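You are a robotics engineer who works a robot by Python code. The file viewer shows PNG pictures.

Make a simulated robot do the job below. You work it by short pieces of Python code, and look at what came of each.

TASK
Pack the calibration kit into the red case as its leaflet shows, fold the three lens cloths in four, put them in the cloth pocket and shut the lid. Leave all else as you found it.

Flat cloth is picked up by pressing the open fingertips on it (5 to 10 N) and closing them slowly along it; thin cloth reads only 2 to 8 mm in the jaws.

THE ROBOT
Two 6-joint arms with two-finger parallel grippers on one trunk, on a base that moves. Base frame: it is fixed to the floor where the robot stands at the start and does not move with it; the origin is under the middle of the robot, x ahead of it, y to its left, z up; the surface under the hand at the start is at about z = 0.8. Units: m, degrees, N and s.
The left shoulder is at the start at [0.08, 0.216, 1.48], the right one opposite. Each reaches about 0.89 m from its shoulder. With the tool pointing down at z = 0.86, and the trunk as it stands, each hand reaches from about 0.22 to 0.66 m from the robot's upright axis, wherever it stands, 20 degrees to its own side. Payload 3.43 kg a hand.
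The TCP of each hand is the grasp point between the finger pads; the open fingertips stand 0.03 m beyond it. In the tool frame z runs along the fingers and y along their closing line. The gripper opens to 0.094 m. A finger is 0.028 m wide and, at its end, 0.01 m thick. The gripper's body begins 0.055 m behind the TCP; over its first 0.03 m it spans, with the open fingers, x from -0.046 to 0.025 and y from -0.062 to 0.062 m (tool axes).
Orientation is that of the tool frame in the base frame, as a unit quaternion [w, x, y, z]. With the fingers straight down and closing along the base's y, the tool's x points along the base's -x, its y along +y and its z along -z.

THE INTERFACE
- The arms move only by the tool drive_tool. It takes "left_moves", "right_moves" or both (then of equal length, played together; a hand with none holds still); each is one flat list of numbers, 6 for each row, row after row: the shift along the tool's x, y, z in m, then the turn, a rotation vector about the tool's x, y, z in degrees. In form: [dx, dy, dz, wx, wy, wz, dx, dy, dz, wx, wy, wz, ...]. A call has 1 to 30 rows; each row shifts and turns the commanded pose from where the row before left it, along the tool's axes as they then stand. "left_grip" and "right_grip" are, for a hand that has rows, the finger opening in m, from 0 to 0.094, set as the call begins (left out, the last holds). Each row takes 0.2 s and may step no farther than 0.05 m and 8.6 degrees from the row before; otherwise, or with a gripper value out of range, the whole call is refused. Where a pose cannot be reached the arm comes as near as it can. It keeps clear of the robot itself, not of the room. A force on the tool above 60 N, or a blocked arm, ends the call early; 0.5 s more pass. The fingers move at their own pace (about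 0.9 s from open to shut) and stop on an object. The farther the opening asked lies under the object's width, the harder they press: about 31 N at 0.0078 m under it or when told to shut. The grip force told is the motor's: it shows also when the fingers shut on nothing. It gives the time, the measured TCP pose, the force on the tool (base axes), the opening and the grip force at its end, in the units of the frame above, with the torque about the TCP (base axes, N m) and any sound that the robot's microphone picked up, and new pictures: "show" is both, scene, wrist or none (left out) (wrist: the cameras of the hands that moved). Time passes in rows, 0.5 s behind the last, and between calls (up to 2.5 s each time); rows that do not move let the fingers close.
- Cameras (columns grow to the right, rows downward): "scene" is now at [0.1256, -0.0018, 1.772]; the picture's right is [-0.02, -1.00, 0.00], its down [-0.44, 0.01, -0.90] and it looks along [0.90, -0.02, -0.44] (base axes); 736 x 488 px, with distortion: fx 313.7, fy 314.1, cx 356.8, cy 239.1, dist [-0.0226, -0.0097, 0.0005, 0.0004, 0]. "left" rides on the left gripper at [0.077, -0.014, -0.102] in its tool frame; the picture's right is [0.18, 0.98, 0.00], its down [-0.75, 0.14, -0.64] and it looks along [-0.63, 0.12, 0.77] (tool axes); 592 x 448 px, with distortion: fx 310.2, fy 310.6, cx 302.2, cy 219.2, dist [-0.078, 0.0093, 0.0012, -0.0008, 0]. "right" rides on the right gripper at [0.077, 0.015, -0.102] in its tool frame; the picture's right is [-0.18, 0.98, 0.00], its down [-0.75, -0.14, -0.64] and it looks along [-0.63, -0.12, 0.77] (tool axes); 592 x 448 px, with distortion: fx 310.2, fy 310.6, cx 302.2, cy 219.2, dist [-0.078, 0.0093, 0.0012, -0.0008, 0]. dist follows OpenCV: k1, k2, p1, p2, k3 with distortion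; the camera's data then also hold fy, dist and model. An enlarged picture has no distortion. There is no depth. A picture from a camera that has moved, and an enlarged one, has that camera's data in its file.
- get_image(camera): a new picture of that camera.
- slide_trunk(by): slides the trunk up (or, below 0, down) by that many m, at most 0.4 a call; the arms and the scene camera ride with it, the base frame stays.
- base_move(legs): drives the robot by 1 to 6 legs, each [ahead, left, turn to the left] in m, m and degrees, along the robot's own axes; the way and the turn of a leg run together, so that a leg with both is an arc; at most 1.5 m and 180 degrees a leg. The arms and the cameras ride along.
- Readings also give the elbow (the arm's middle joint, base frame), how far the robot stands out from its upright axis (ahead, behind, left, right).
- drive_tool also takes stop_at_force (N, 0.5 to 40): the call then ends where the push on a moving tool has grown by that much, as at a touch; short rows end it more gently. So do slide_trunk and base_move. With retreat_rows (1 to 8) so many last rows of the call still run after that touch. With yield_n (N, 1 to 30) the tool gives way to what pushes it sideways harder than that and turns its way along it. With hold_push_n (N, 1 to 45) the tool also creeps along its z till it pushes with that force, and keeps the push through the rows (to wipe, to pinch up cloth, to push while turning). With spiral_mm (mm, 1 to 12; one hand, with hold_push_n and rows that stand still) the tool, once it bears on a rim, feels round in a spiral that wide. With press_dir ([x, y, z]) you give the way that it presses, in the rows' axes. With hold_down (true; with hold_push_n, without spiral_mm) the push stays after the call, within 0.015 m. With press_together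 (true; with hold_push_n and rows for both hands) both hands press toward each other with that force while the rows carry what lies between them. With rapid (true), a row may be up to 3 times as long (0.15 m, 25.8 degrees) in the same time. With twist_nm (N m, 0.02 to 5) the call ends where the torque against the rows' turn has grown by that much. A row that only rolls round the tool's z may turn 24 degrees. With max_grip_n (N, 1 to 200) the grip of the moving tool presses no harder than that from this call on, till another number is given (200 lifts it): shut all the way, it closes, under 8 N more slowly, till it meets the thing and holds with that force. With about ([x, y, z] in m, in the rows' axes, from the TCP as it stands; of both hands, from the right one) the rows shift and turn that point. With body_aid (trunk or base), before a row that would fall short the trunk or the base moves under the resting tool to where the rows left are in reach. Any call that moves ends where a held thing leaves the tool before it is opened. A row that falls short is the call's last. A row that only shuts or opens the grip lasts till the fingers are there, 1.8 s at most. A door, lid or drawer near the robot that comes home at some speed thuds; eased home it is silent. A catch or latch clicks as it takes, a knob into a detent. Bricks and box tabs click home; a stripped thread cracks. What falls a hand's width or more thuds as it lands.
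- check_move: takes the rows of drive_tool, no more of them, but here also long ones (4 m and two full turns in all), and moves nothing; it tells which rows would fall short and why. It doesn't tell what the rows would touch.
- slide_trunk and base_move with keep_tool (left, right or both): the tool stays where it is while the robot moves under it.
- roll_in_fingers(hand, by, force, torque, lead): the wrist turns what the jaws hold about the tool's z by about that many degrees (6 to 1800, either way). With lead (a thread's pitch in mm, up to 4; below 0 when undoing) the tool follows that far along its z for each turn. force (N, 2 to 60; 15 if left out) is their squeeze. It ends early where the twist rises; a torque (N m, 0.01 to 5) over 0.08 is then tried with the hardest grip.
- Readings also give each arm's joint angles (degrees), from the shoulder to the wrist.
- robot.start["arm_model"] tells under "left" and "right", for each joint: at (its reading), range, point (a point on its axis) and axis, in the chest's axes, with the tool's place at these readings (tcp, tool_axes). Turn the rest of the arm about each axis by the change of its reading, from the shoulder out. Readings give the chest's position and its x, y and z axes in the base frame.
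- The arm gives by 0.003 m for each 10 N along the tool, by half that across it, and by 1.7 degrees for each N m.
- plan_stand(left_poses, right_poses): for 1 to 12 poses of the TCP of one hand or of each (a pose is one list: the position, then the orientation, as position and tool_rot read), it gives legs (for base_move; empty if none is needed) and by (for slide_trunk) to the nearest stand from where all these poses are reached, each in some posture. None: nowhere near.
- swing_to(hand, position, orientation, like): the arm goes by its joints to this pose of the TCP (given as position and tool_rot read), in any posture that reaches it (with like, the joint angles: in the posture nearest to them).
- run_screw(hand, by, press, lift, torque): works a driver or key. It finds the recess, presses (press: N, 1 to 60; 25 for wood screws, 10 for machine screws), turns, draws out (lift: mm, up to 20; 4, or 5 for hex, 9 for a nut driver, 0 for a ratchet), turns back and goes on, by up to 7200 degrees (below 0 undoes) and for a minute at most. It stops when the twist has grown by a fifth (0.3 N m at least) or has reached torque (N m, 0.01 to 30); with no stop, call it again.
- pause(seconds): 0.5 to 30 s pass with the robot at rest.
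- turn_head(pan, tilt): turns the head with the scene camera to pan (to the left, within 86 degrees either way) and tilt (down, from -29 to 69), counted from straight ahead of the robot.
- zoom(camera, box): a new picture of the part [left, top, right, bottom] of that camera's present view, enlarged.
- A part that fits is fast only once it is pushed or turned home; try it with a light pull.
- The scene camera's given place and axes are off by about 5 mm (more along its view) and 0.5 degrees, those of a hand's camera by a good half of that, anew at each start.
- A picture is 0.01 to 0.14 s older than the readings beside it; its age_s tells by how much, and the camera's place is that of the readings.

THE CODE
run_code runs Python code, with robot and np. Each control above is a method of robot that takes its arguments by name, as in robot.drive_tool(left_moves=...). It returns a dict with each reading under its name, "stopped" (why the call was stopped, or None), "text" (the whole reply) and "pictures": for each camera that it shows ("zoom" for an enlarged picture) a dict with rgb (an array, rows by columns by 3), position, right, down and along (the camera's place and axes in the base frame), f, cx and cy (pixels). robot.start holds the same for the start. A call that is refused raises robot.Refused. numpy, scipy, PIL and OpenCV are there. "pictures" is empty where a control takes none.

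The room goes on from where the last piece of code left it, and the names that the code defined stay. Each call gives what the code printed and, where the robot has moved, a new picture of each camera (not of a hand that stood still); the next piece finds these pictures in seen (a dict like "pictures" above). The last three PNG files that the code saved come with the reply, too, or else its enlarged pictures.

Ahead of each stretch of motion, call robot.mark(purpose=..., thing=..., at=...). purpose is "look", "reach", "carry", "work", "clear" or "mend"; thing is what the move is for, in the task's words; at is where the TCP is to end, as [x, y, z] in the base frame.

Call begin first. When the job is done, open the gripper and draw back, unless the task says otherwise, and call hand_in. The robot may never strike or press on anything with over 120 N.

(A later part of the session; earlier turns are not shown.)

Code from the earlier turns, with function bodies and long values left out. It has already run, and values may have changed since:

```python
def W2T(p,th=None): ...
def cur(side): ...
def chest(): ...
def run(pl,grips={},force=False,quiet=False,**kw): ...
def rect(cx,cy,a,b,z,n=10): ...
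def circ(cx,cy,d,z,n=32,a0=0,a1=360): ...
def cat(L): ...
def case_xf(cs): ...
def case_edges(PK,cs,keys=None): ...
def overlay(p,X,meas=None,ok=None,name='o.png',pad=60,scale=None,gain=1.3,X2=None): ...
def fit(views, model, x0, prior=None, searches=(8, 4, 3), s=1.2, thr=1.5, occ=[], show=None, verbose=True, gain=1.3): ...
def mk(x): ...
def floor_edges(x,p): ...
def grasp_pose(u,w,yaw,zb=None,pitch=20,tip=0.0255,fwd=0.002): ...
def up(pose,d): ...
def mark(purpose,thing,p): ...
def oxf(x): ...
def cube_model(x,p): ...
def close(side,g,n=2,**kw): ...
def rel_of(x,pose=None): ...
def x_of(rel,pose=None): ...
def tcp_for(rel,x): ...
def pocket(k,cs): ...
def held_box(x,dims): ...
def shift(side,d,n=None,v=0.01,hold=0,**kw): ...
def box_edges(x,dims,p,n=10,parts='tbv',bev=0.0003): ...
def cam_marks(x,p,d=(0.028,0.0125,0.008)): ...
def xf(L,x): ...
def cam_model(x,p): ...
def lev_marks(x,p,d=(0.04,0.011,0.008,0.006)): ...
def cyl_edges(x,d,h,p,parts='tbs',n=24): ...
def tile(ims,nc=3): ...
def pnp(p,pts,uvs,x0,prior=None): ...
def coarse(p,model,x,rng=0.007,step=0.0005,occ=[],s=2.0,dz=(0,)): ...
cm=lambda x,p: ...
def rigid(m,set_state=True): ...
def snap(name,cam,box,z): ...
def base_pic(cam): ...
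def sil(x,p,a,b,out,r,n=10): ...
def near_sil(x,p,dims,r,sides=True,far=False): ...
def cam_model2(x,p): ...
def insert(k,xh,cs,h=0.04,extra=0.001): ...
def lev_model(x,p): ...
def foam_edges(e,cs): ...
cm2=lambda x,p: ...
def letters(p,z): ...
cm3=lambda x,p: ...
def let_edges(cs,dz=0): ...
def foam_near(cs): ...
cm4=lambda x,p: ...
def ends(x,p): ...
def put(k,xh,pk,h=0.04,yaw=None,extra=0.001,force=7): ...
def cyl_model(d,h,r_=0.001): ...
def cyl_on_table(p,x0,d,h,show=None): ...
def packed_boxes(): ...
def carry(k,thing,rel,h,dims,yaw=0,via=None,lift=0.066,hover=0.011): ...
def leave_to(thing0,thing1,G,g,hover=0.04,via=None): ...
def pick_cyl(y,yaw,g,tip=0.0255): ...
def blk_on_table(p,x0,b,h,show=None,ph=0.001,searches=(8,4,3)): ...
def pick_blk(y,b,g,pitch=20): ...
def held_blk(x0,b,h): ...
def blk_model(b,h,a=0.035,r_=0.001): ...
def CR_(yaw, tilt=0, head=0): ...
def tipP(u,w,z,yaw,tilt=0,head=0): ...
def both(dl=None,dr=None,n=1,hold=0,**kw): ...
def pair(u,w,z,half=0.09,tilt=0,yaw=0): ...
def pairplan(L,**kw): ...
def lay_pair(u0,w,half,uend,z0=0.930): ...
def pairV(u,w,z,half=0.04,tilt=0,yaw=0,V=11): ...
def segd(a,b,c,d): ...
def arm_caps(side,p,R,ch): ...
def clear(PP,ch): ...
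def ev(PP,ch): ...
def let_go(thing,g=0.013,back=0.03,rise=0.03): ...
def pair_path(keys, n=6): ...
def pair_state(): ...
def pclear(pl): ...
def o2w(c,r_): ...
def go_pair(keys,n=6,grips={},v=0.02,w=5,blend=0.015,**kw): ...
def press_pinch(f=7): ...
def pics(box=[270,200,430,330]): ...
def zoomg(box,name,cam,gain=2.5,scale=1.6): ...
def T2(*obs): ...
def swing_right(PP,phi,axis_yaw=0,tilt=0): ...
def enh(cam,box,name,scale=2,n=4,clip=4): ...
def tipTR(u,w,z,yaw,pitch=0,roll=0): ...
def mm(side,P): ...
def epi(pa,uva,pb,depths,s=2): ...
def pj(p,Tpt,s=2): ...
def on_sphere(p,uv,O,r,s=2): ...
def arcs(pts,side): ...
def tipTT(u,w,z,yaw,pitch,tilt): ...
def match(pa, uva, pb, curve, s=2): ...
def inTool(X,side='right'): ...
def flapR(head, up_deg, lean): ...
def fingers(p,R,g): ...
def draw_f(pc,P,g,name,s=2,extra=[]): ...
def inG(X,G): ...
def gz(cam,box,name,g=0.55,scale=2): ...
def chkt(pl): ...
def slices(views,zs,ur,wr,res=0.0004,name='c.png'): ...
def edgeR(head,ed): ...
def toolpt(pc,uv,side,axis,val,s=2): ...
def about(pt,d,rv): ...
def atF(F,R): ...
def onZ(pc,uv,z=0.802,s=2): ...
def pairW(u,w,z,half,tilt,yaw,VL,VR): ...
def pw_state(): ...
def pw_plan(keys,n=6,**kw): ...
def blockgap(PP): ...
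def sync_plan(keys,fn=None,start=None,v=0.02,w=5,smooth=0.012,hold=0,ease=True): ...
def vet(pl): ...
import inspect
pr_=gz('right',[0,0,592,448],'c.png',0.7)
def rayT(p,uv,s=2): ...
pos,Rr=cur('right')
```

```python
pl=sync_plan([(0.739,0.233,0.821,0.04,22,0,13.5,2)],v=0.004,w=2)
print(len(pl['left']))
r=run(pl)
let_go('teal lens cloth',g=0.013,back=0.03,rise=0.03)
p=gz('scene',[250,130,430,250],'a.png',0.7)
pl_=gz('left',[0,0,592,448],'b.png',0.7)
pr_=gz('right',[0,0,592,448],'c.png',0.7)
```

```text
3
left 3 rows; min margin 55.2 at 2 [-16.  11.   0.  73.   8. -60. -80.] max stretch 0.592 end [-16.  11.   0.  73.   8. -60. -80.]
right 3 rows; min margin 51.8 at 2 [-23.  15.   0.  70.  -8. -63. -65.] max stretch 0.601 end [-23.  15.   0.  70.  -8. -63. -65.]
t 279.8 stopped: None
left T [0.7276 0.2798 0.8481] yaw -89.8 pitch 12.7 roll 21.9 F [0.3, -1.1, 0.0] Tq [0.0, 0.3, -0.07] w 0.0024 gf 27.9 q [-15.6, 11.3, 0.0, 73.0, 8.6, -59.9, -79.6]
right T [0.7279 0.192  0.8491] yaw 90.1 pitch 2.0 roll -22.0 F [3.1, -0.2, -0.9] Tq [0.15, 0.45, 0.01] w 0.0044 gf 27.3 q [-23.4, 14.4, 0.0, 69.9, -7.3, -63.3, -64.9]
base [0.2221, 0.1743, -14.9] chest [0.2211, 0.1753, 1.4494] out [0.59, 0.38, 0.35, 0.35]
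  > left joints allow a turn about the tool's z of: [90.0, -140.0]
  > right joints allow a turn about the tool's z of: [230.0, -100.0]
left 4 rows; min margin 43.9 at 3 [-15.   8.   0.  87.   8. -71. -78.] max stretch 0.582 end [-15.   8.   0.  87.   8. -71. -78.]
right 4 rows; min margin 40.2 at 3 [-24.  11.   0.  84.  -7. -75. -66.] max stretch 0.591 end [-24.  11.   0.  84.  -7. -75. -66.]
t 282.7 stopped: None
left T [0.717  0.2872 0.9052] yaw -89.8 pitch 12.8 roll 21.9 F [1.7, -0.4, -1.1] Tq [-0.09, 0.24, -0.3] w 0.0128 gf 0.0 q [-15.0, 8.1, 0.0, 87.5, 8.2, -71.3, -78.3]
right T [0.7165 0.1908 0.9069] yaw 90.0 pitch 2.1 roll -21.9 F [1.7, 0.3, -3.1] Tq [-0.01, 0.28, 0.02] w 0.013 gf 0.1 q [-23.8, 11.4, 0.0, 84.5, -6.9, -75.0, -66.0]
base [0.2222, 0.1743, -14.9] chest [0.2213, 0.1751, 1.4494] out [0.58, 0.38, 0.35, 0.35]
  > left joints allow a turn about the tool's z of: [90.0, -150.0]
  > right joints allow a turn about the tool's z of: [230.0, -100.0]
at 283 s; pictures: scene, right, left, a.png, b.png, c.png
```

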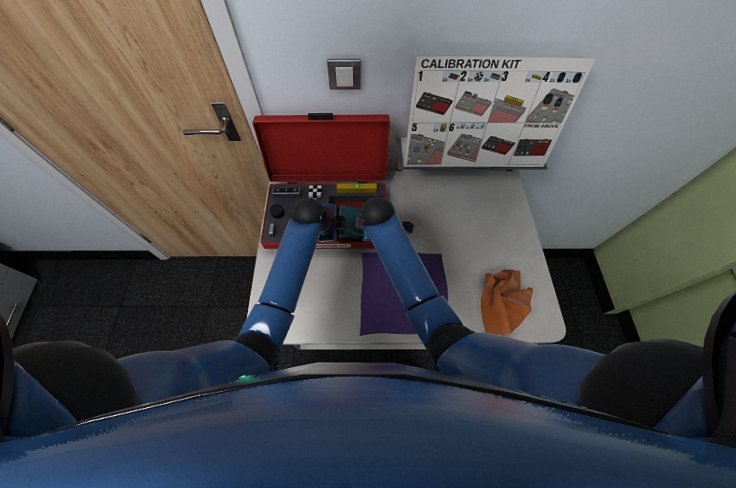

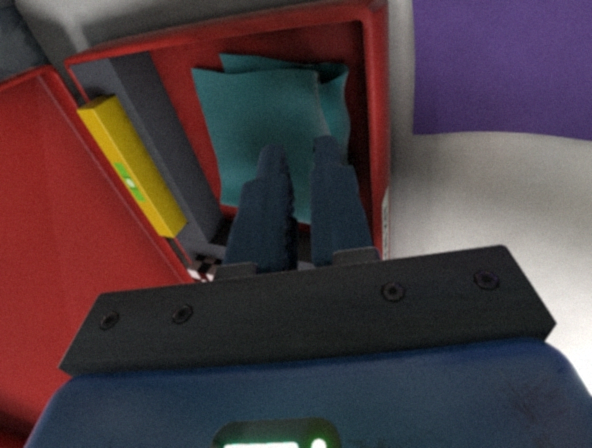

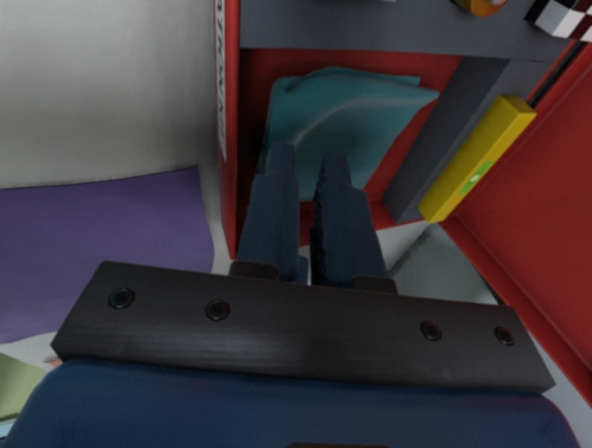

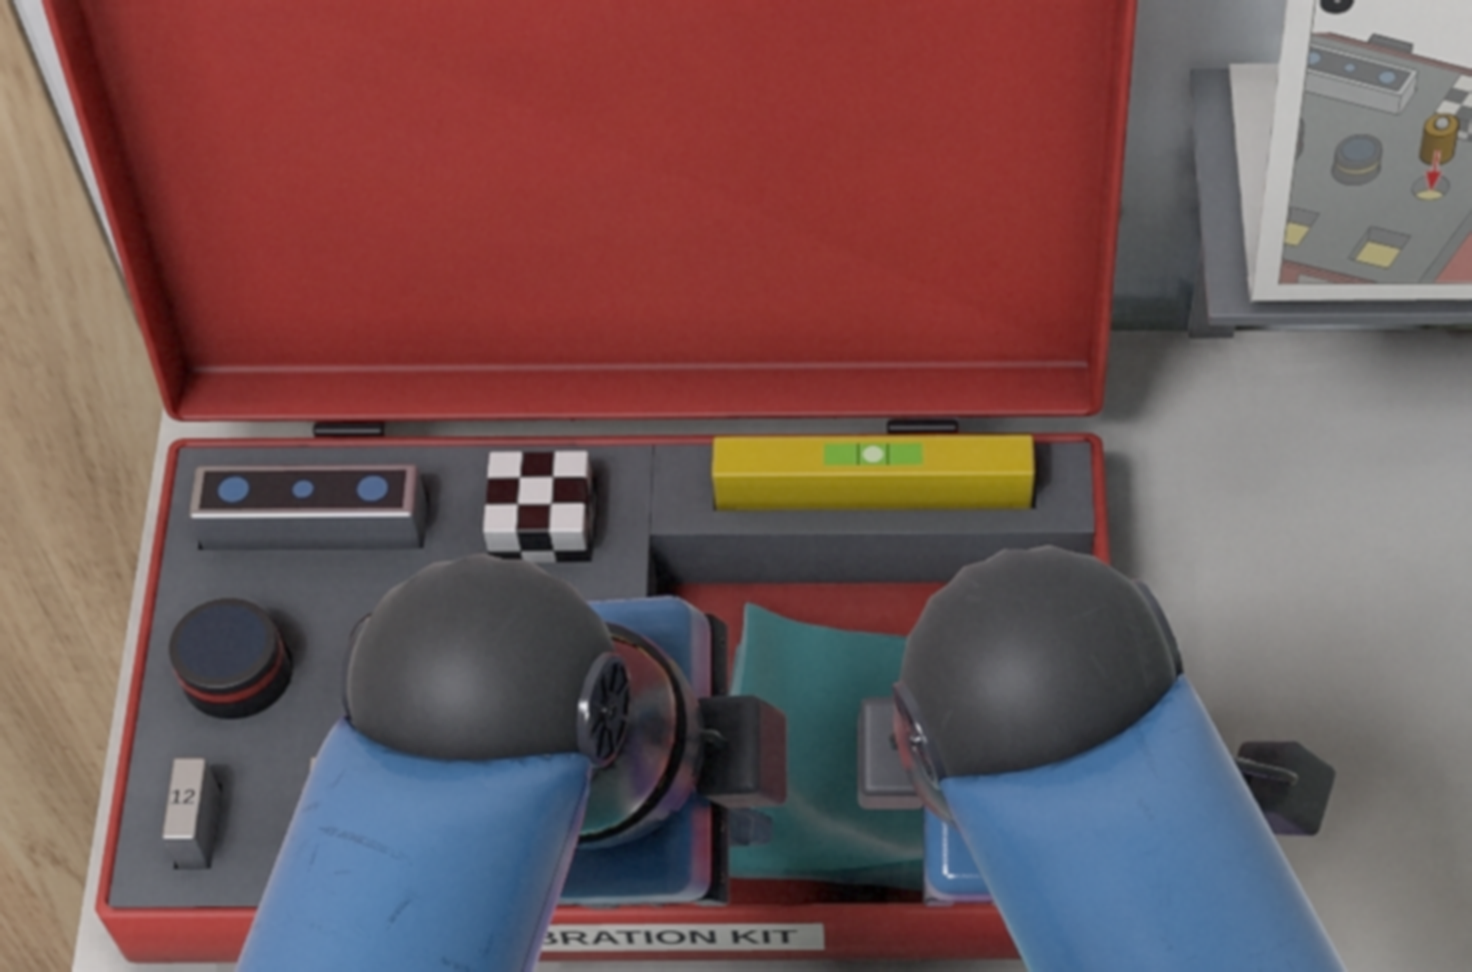

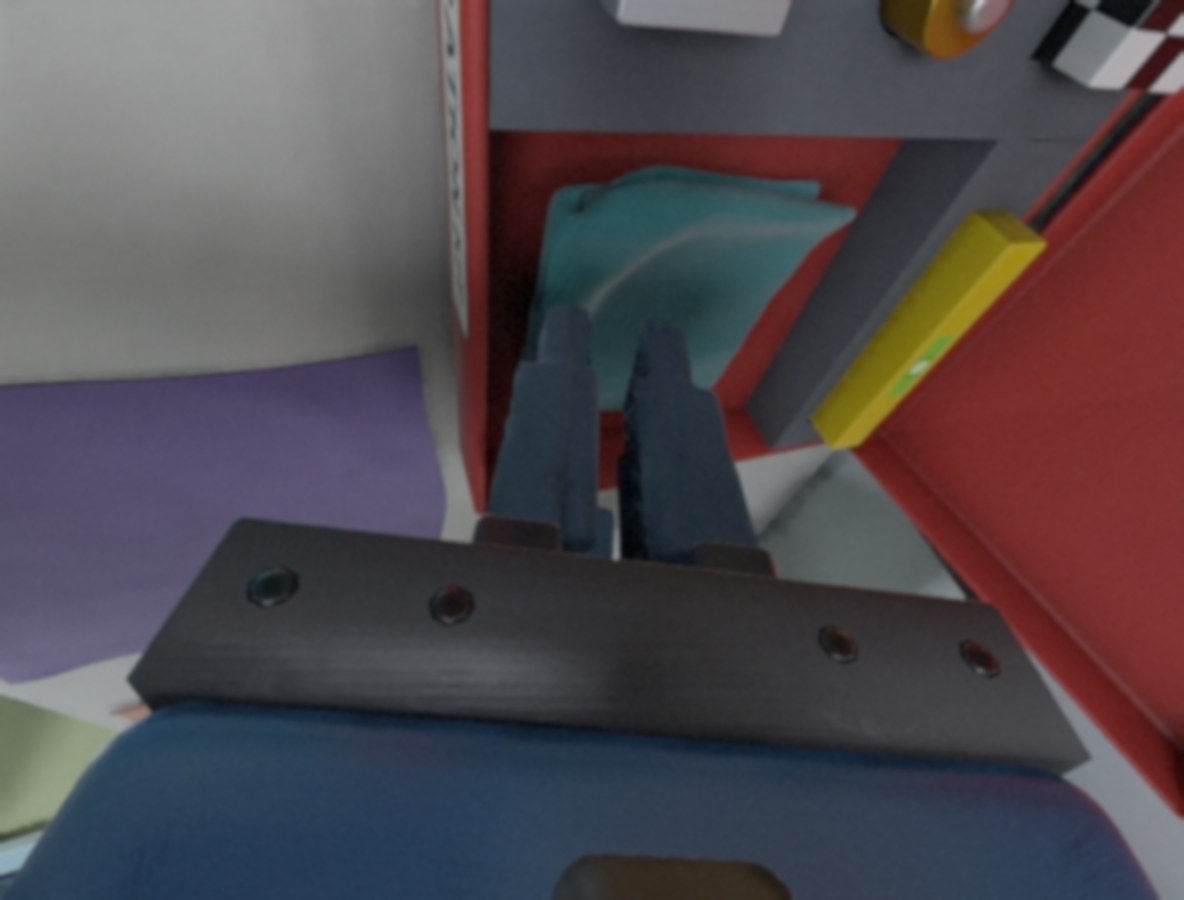

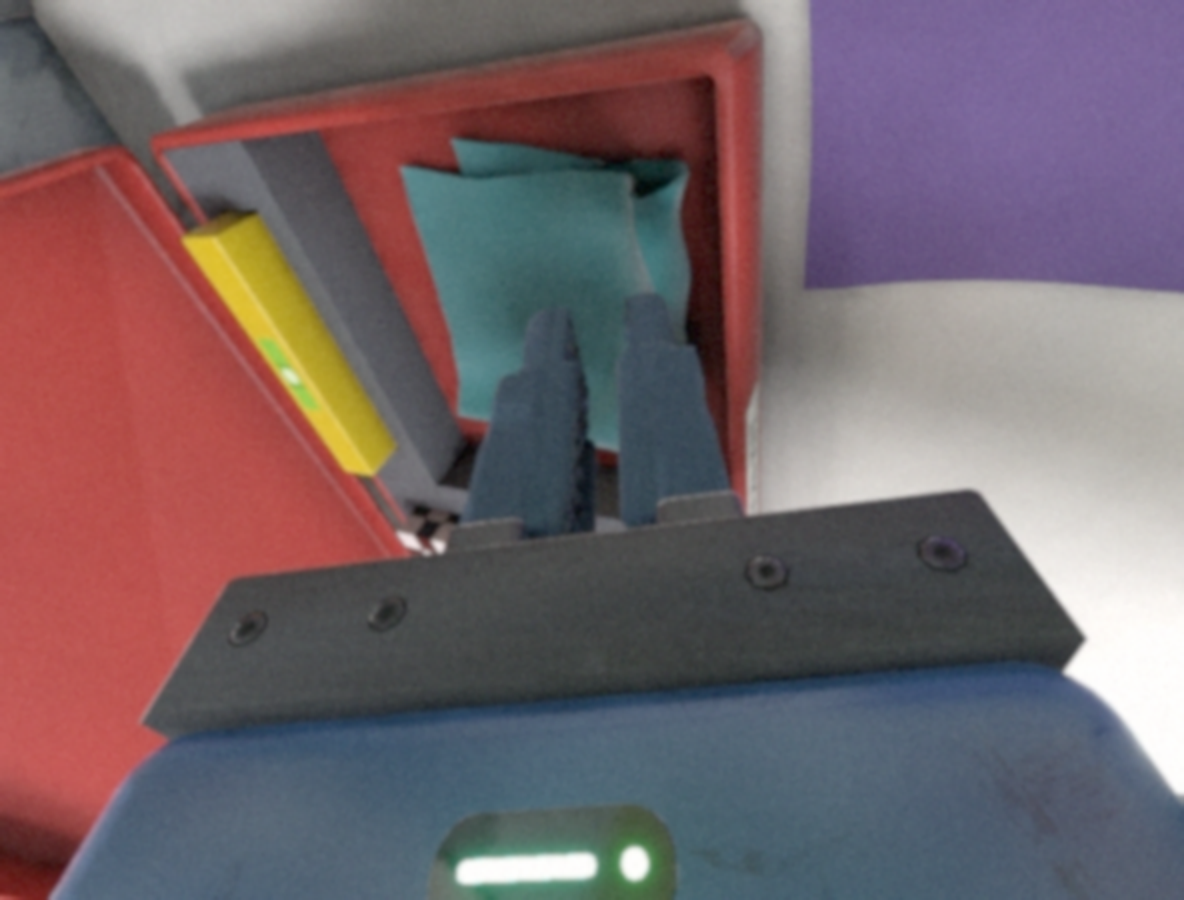

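```python
print('top corner left', T2((p,(748,605),2),(pl_,(856,211),2)))
for nm,uv in [('bottom corner left',(818,183)),('near-left',(555,190))]:
    print(nm, np.round(onZ(pl_,uv,0.810),4))
for nm,uv in [('top corner right',(402,168)),('bottom corner right',(453,139)),('near right',(687,163)),('ridge end',(632,176))]:
    print(nm, [np.round(onZ(pr_,uv,z),4) for z in (0.808,0.82)])
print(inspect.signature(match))
print(match(p,(850,835),pl_,[(590,310),(630,270),(680,238),(720,225),(790,228),(850,212)]))
print(match(p,(800,810),pl_,[(590,310),(630,270),(680,238),(720,225),(790,228),(850,212)]))
print(match(p,(900,857),pr_,[(632,176),(634,230),(650,290)]))
```

```text
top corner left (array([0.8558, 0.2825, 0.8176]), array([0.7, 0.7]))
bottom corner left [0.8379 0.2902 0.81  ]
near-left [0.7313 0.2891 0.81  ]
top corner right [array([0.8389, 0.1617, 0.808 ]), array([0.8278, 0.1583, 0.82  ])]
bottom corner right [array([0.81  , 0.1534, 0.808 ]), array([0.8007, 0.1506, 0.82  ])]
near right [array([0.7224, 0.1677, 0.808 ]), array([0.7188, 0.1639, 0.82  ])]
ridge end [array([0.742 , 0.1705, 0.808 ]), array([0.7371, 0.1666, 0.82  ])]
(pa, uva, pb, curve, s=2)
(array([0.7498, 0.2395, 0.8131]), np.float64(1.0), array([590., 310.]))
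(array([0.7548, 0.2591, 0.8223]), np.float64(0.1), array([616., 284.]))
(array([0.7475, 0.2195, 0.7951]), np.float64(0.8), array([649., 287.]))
at 283 s; pictures: none, as the robot has not moved
```

```python
pz=enh('right',[180,40,380,190],'a.png')
pz2=enh('left',[255,55,455,205],'b.png')
```

```text
at 283 s; pictures: a.png, b.png
```

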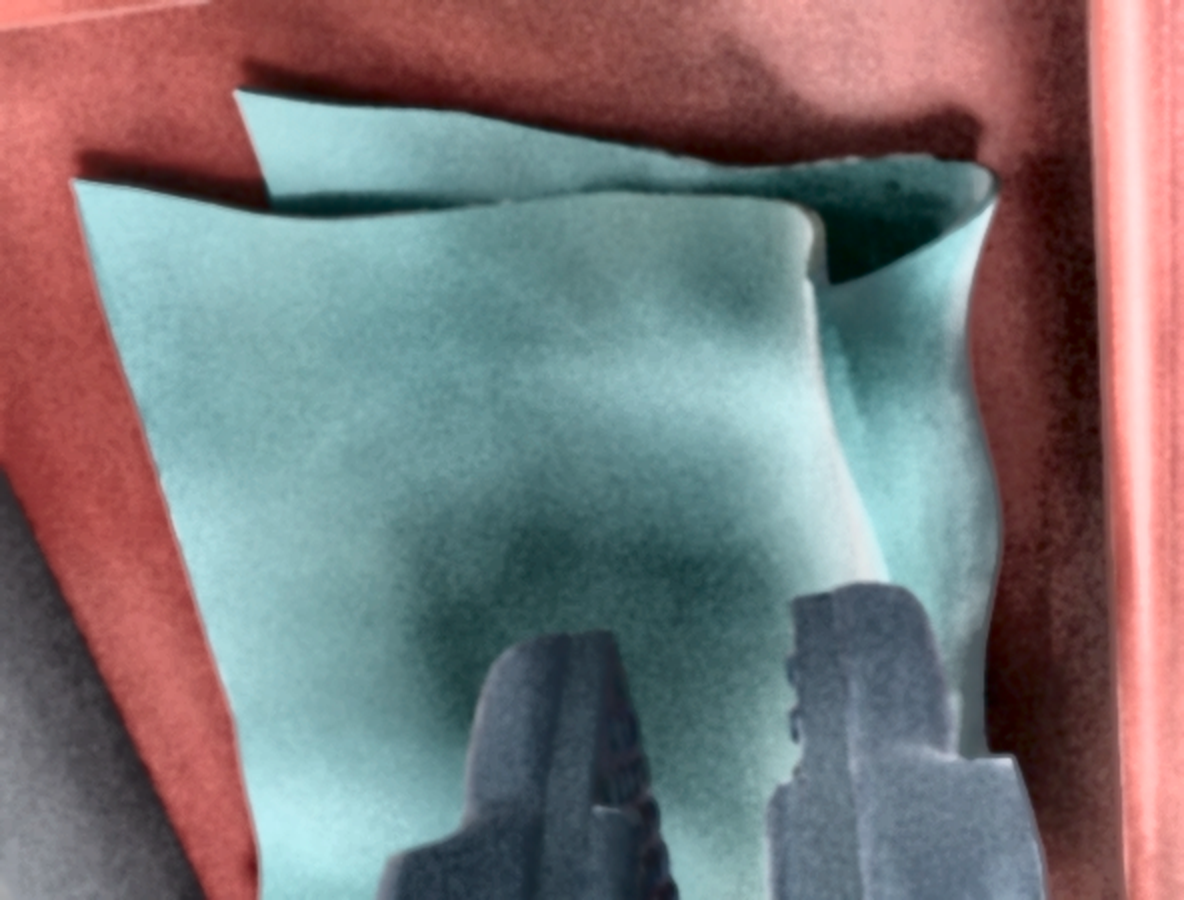

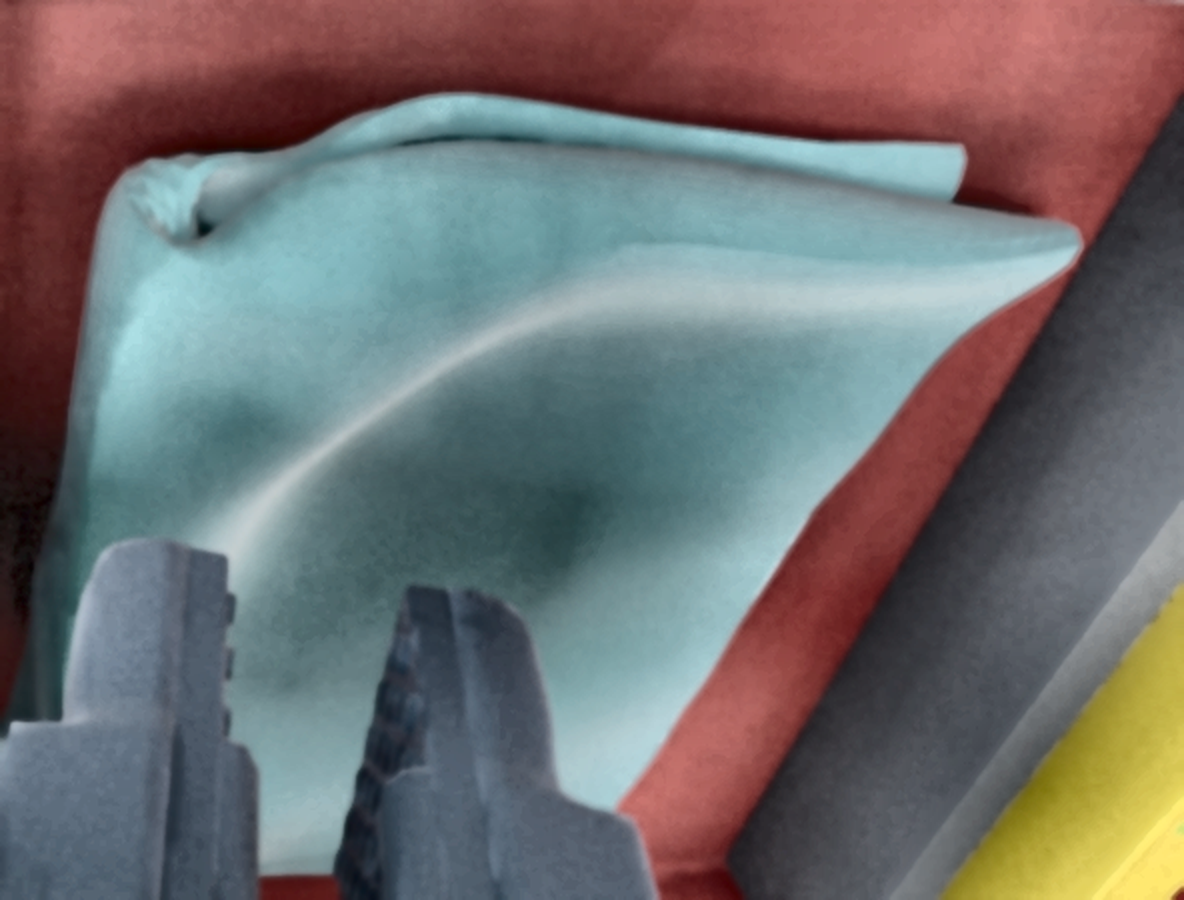

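```python
import dis,io
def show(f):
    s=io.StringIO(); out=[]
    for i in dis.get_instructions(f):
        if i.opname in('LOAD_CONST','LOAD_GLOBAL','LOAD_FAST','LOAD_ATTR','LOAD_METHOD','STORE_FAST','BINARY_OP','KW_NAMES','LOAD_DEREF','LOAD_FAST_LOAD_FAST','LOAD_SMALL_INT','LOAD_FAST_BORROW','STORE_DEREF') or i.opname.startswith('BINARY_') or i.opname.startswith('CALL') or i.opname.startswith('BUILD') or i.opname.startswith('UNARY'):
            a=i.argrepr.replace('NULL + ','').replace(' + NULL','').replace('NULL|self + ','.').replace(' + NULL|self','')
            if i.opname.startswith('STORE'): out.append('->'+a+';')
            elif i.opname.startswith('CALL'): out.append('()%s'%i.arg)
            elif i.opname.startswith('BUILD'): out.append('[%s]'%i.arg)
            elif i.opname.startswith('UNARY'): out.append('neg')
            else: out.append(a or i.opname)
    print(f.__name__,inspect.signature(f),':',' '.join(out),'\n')
for f in [press_pinch,lay_pair,let_go,both,pair,pairW,pair_path,run]: show(f)
ps=snap('scene') if False else None
```

```text
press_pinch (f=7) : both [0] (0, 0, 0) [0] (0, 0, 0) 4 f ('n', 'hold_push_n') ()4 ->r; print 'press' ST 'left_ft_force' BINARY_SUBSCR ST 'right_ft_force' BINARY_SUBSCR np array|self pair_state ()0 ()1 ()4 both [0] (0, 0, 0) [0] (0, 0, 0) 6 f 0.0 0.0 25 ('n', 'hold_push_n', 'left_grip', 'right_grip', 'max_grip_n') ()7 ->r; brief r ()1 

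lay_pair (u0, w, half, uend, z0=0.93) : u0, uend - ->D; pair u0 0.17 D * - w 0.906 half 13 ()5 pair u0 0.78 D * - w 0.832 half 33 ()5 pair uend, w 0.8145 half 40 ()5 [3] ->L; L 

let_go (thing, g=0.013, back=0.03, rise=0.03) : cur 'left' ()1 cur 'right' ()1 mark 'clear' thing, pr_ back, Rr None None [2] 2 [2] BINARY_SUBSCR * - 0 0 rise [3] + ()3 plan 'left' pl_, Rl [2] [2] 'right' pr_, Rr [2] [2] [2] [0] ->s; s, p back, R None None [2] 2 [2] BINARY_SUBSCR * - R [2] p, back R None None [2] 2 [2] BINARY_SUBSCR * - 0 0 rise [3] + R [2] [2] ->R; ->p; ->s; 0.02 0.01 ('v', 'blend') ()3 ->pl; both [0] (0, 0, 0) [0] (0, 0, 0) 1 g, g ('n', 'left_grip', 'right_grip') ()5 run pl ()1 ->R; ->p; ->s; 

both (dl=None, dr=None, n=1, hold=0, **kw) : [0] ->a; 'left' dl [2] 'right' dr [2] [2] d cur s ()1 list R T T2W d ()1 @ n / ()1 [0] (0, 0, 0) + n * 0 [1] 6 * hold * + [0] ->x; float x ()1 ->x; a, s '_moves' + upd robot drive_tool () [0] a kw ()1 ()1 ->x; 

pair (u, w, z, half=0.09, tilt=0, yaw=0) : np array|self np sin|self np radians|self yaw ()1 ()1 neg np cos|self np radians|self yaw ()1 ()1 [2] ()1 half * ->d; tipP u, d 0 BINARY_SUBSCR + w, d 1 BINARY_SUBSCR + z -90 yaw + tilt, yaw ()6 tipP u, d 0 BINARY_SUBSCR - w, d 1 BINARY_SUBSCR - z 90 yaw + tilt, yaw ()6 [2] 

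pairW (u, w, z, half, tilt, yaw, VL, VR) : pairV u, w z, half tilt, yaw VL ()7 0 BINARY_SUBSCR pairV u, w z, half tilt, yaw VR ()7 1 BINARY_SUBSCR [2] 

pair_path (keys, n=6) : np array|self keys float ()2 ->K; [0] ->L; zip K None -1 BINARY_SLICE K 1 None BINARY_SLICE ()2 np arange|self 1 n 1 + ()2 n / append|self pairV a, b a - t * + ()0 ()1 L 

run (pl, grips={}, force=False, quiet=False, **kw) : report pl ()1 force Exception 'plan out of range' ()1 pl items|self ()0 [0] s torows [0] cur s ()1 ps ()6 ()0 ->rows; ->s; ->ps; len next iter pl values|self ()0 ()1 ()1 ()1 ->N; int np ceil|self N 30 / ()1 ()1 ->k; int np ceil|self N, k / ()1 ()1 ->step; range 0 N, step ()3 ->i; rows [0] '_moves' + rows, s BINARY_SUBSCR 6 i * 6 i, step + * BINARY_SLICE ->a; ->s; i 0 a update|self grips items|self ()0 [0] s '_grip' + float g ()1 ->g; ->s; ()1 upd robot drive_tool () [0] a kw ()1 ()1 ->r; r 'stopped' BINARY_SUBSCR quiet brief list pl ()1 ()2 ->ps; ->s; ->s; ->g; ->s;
at 283 s; pictures: none, as the robot has not moved
```

```python
ch=chest()
p=gz('scene',[330,225,480,345],'a.png',0.7)
uP,wP,yP=0.5562,0.0949,-1.2
A=pair(uP,wP,0.8153,0.09,0,yP)
print('pinch',ev(A,ch))
print('lift',ev(pair(0.634,0.082,0.93,0.09,0,0),ch))
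for x in lay_pair(0.634,0.082,0.09,0.49): print(ev(x,ch))
for uc in (0.53,0.54,0.55):
    print(uc,ev(pairW(uc,0.082,0.822,0.0405,0,-90,2,13.5),ch))
print(pw_state())
```

```text
pinch 25/0.57/88
lift 5/0.55/88
21/0.52/88
34/0.52/88
28/0.54/88
0.53 30/0.63/22
0.54 31/0.63/21
0.55 32/0.64/20
[np.float64(0.7278062803927747), np.float64(0.2360853510255269), np.float64(0.8786032791691857), np.float64(0.044128565406583685), np.float64(21.88499852773552), np.float64(-0.07735844767359999), np.float64(13.416835266291137), np.float64(2.302708387946745)]
at 283 s; pictures: a.png
```

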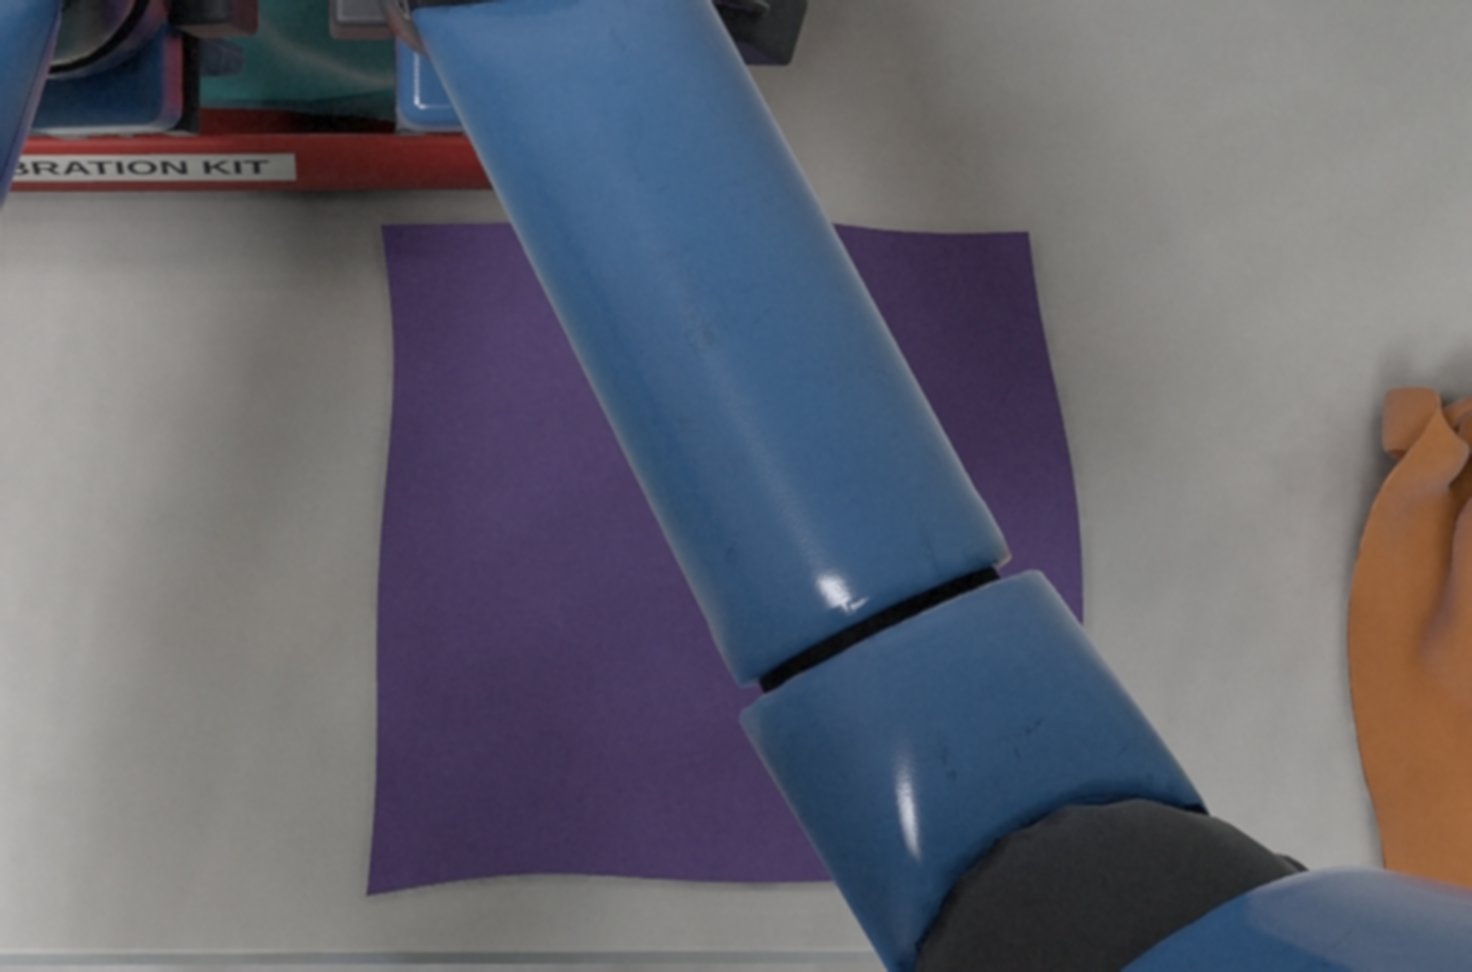

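```python
for nm,uv in [('FL',(383,226)),('FR',(1029,233)),('NL',(367,894))]: print(nm,np.round(onZ(p,uv,0.802),4))
B=pairW(uP,wP,0.8153,0.09,0,yP,0,0)
print([np.abs(A[i][0]-B[i][0]).max() for i in (0,1)],[np.abs(A[i][1]-B[i][1]).max() for i in (0,1)])
pl=sync_plan([(0.68,0.198,0.882,0.06,15,0,8,1),(0.575,0.11,0.852,0.088,3,-1,1,0),(uP,wP,0.8153,0.09,0,yP,0,0)],v=0.03,w=5,smooth=0.015)
vet(pl)
```

```text
FL [0.6835 0.2156 0.802 ]
FR [ 0.6796 -0.0335  0.802 ]
NL [0.432  0.2228 0.802 ]
[np.float64(1.1102230246251565e-16), np.float64(0.0)] [np.float64(0.0), np.float64(0.0)]
arm clearance 0.043 wr-wr row 0
left 10 rows; min margin 23.4 at 7 [-37.   6.   0.  89.  -1. -92. -54.] max stretch 0.566 end [-40.   8.   0.  81.  -0. -89. -52.]
right 10 rows; min margin 21.8 at 7 [ -3.  -7.   0. 103.  -0. -93. -86.] max stretch 0.546 end [  1.  -8.   0.  98.   0. -90. -90.]
every row is in reach
block gap 29
at 283 s; pictures: scene
```

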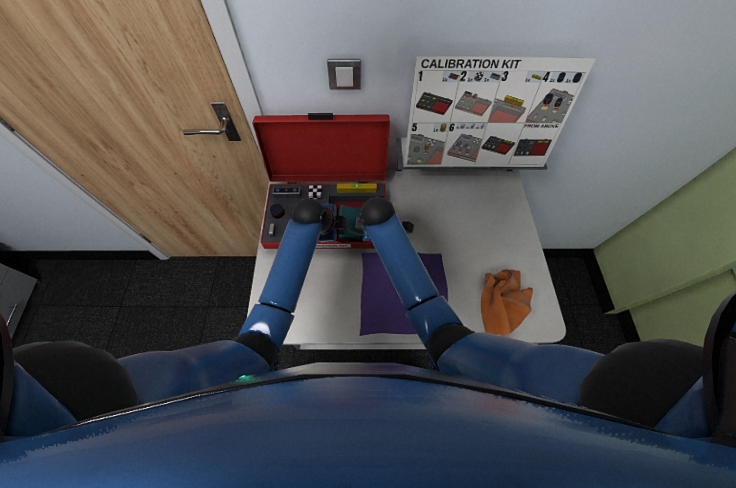

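```python
mark('reach','purple lens cloth',B[1][0])
r=run(pl,grips={'left':0.044,'right':0.044})
p=gz('scene',[250,130,430,250],'a.png',0.7)
pl_=gz('left',[0,0,592,448],'b.png',0.7)
pr_=gz('right',[0,0,592,448],'c.png',0.7)
```

```text
left 10 rows; min margin 23.4 at 7 [-37.   6.   0.  89.  -1. -92. -54.] max stretch 0.566 end [-40.   8.   0.  81.  -0. -89. -52.]
right 10 rows; min margin 21.8 at 7 [ -3.  -7.   0. 103.  -0. -93. -86.] max stretch 0.546 end [  1.  -8.   0.  98.   0. -90. -90.]
t 285.2 stopped: None
left T [0.5581 0.1845 0.8446] yaw -91.2 pitch 0.3 roll 0.5 F [0.9, -0.2, 0.3] Tq [0.04, 0.33, -0.09] w 0.0438 gf 0.0 q [-39.8, 7.5, 0.0, 81.1, -0.2, -88.0, -51.4]
right T [0.555  0.0046 0.8452] yaw 89.0 pitch -0.4 roll -0.3 F [1.9, -0.5, 0.3] Tq [0.12, 0.37, -0.07] w 0.044 gf 0.0 q [0.9, -7.8, 0.0, 98.1, -0.3, -90.1, -89.8]
base [0.2221, 0.1743, -14.9] chest [0.221, 0.1751, 1.4494] out [0.44, 0.38, 0.35, 0.35]
  > left joints allow a turn about the tool's z of: [120.0, -220.0]
  > right joints allow a turn about the tool's z of: [260.0, -80.0]
at 285 s; pictures: scene, right, left, a.png, b.png, c.png
```

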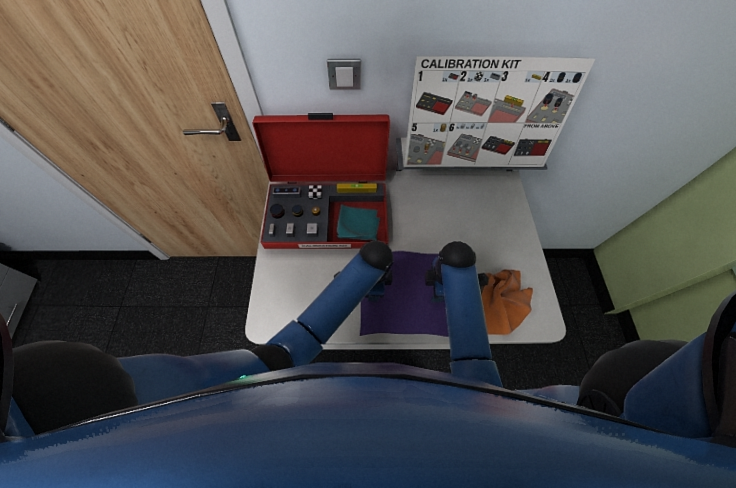

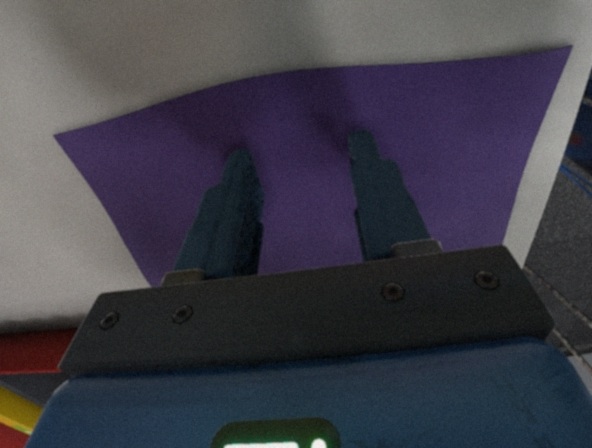

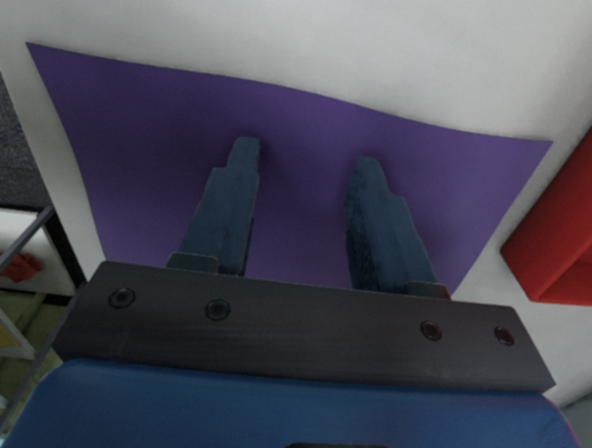

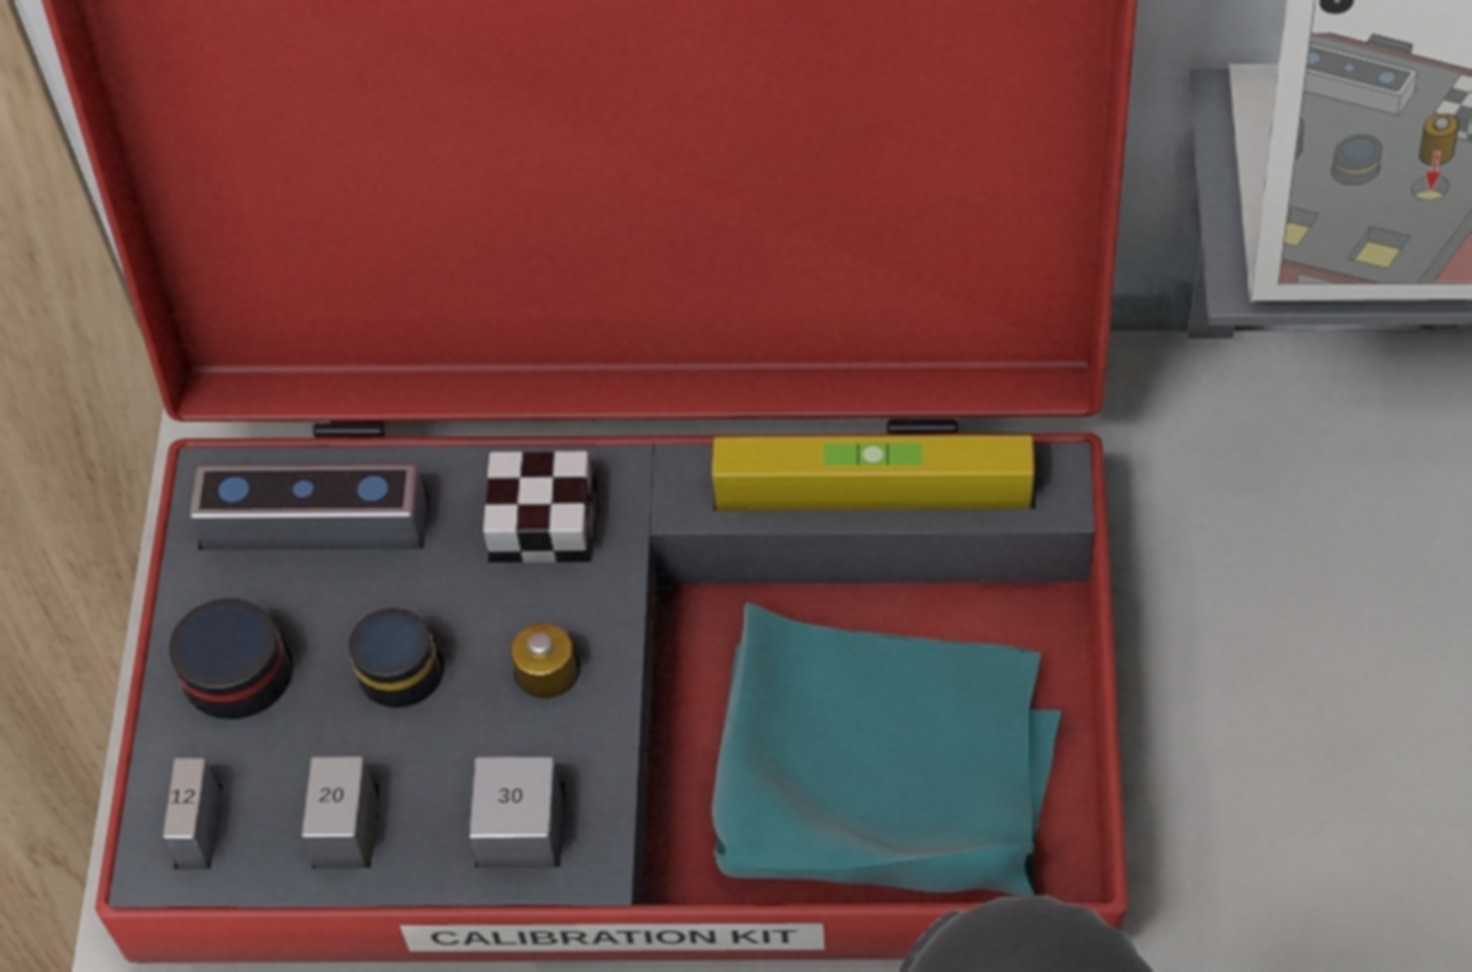

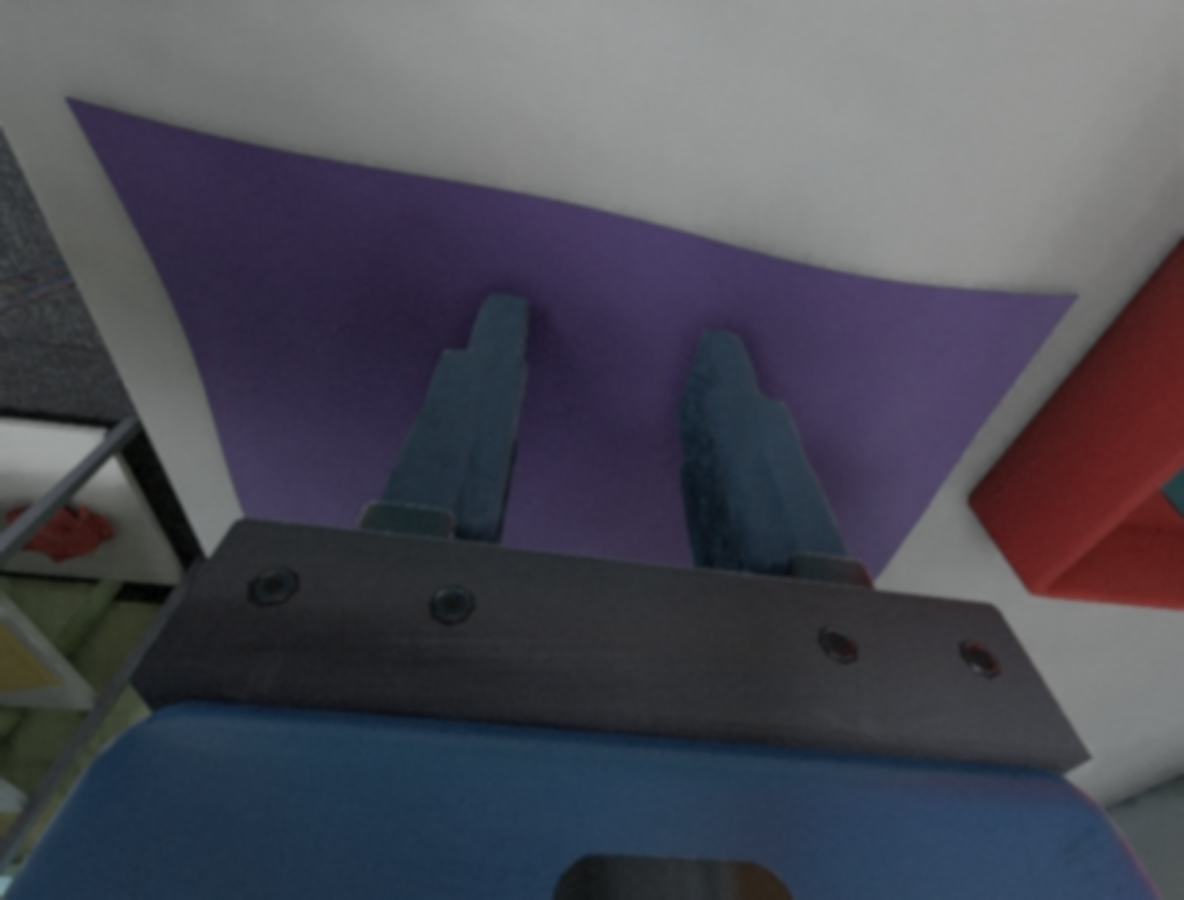

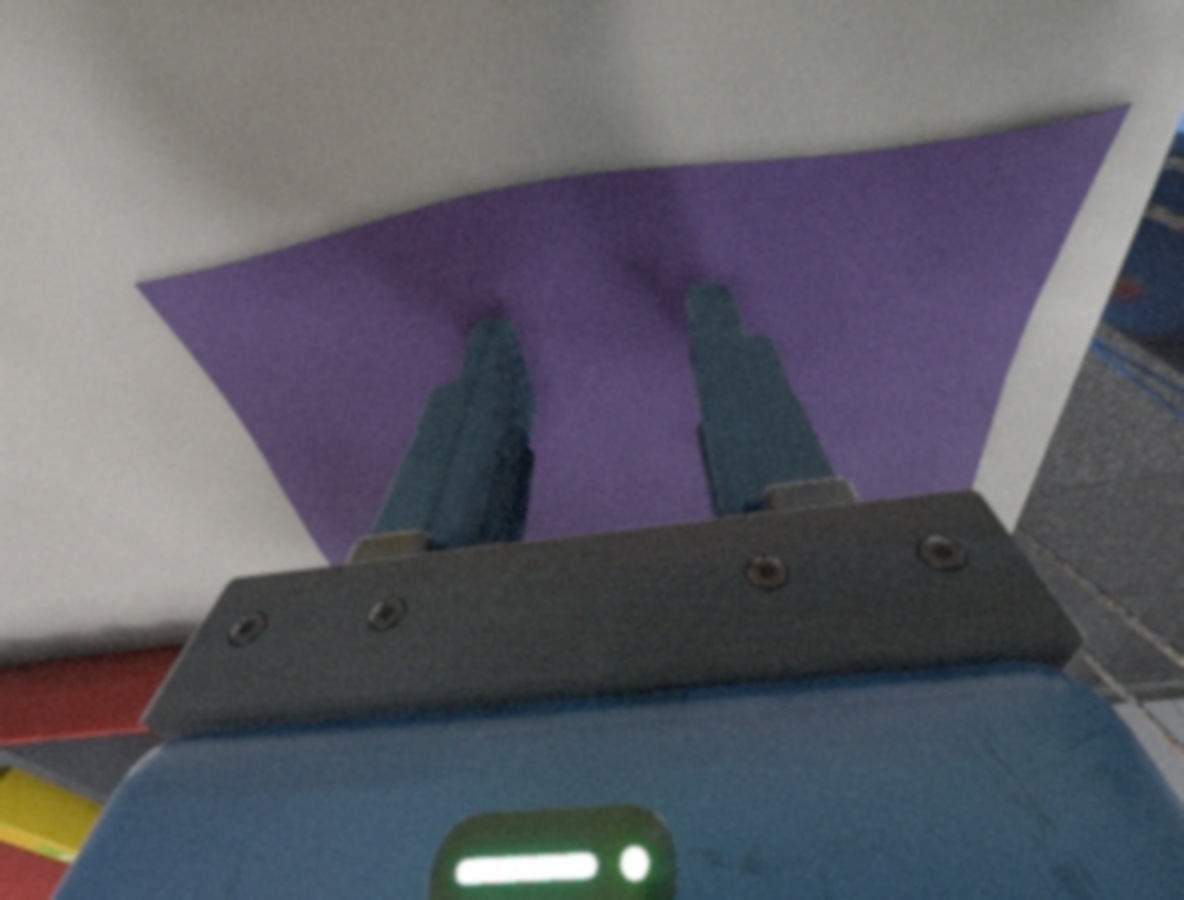

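```python
NL=onZ(pl_,(66,97),0.802);FL=onZ(pl_,(1078,295),0.802);FR=onZ(pr_,(136,285),0.802);NR=onZ(pr_,(1131,103),0.802)
print(np.round([NL,FL,FR,NR],4)); print((NL+FL)/2,(NR+FR)/2)
for s in('left','right'):
    p0,R0=cur(s); print(s,W2T(p0+0.03*R0[:,2]))
```

```text
[[ 0.4308  0.2247  0.802 ]
 [ 0.6849  0.2179  0.802 ]
 [ 0.6823 -0.0337  0.802 ]
 [ 0.4283 -0.0274  0.802 ]]
[0.5578 0.2213 0.802 ] [ 0.5553 -0.0306  0.802 ]
left [0.5583 0.1845 0.8146]
right [0.5552 0.0045 0.8152]
at 285 s; pictures: none, as the robot has not moved
```

```python
mark('work','purple lens cloth',pair(uP,wP,0.8013,0.09,0,yP)[1][0])
r=both([-0.0006,0,-0.0128],[0.0004,0,-0.0134],n=3)
press_pinch(7)
pl_=gz('left',[0,0,592,448],'b.png',0.7)
pr_=gz('right',[0,0,592,448],'c.png',0.7)
```

```text
press [3.0, 1.4, 7.9] [-0.7, -0.5, 9.5] [ 0.5565  0.0942  0.8014  0.0901  0.2266 -0.44   -0.0348]
t 290.0 stopped: None
left T [0.5568 0.1842 0.8313] yaw -91.3 pitch 0.2 roll 0.3 F [0.6, -1.0, 7.3] Tq [0.24, 0.22, -0.08] w 0.0022 gf 31.0 q [-39.9, 7.9, 0.0, 78.0, -0.1, -85.6, -51.4]
right T [0.5557 0.0046 0.8316] yaw 89.0 pitch -0.1 roll -0.5 F [0.2, 0.0, 4.8] Tq [0.02, 0.25, 0.03] w 0.0024 gf 31.3 q [1.0, -7.4, 0.0, 95.2, -0.1, -87.3, -90.0]
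base [0.2221, 0.1743, -14.9] chest [0.2199, 0.176, 1.4494] out [0.44, 0.38, 0.35, 0.35]
  > left joints allow a turn about the tool's z of: [120.0, -220.0]
  > right joints allow a turn about the tool's z of: [260.0, -80.0]
at 290 s; pictures: scene, right, left, b.png, c.png
```

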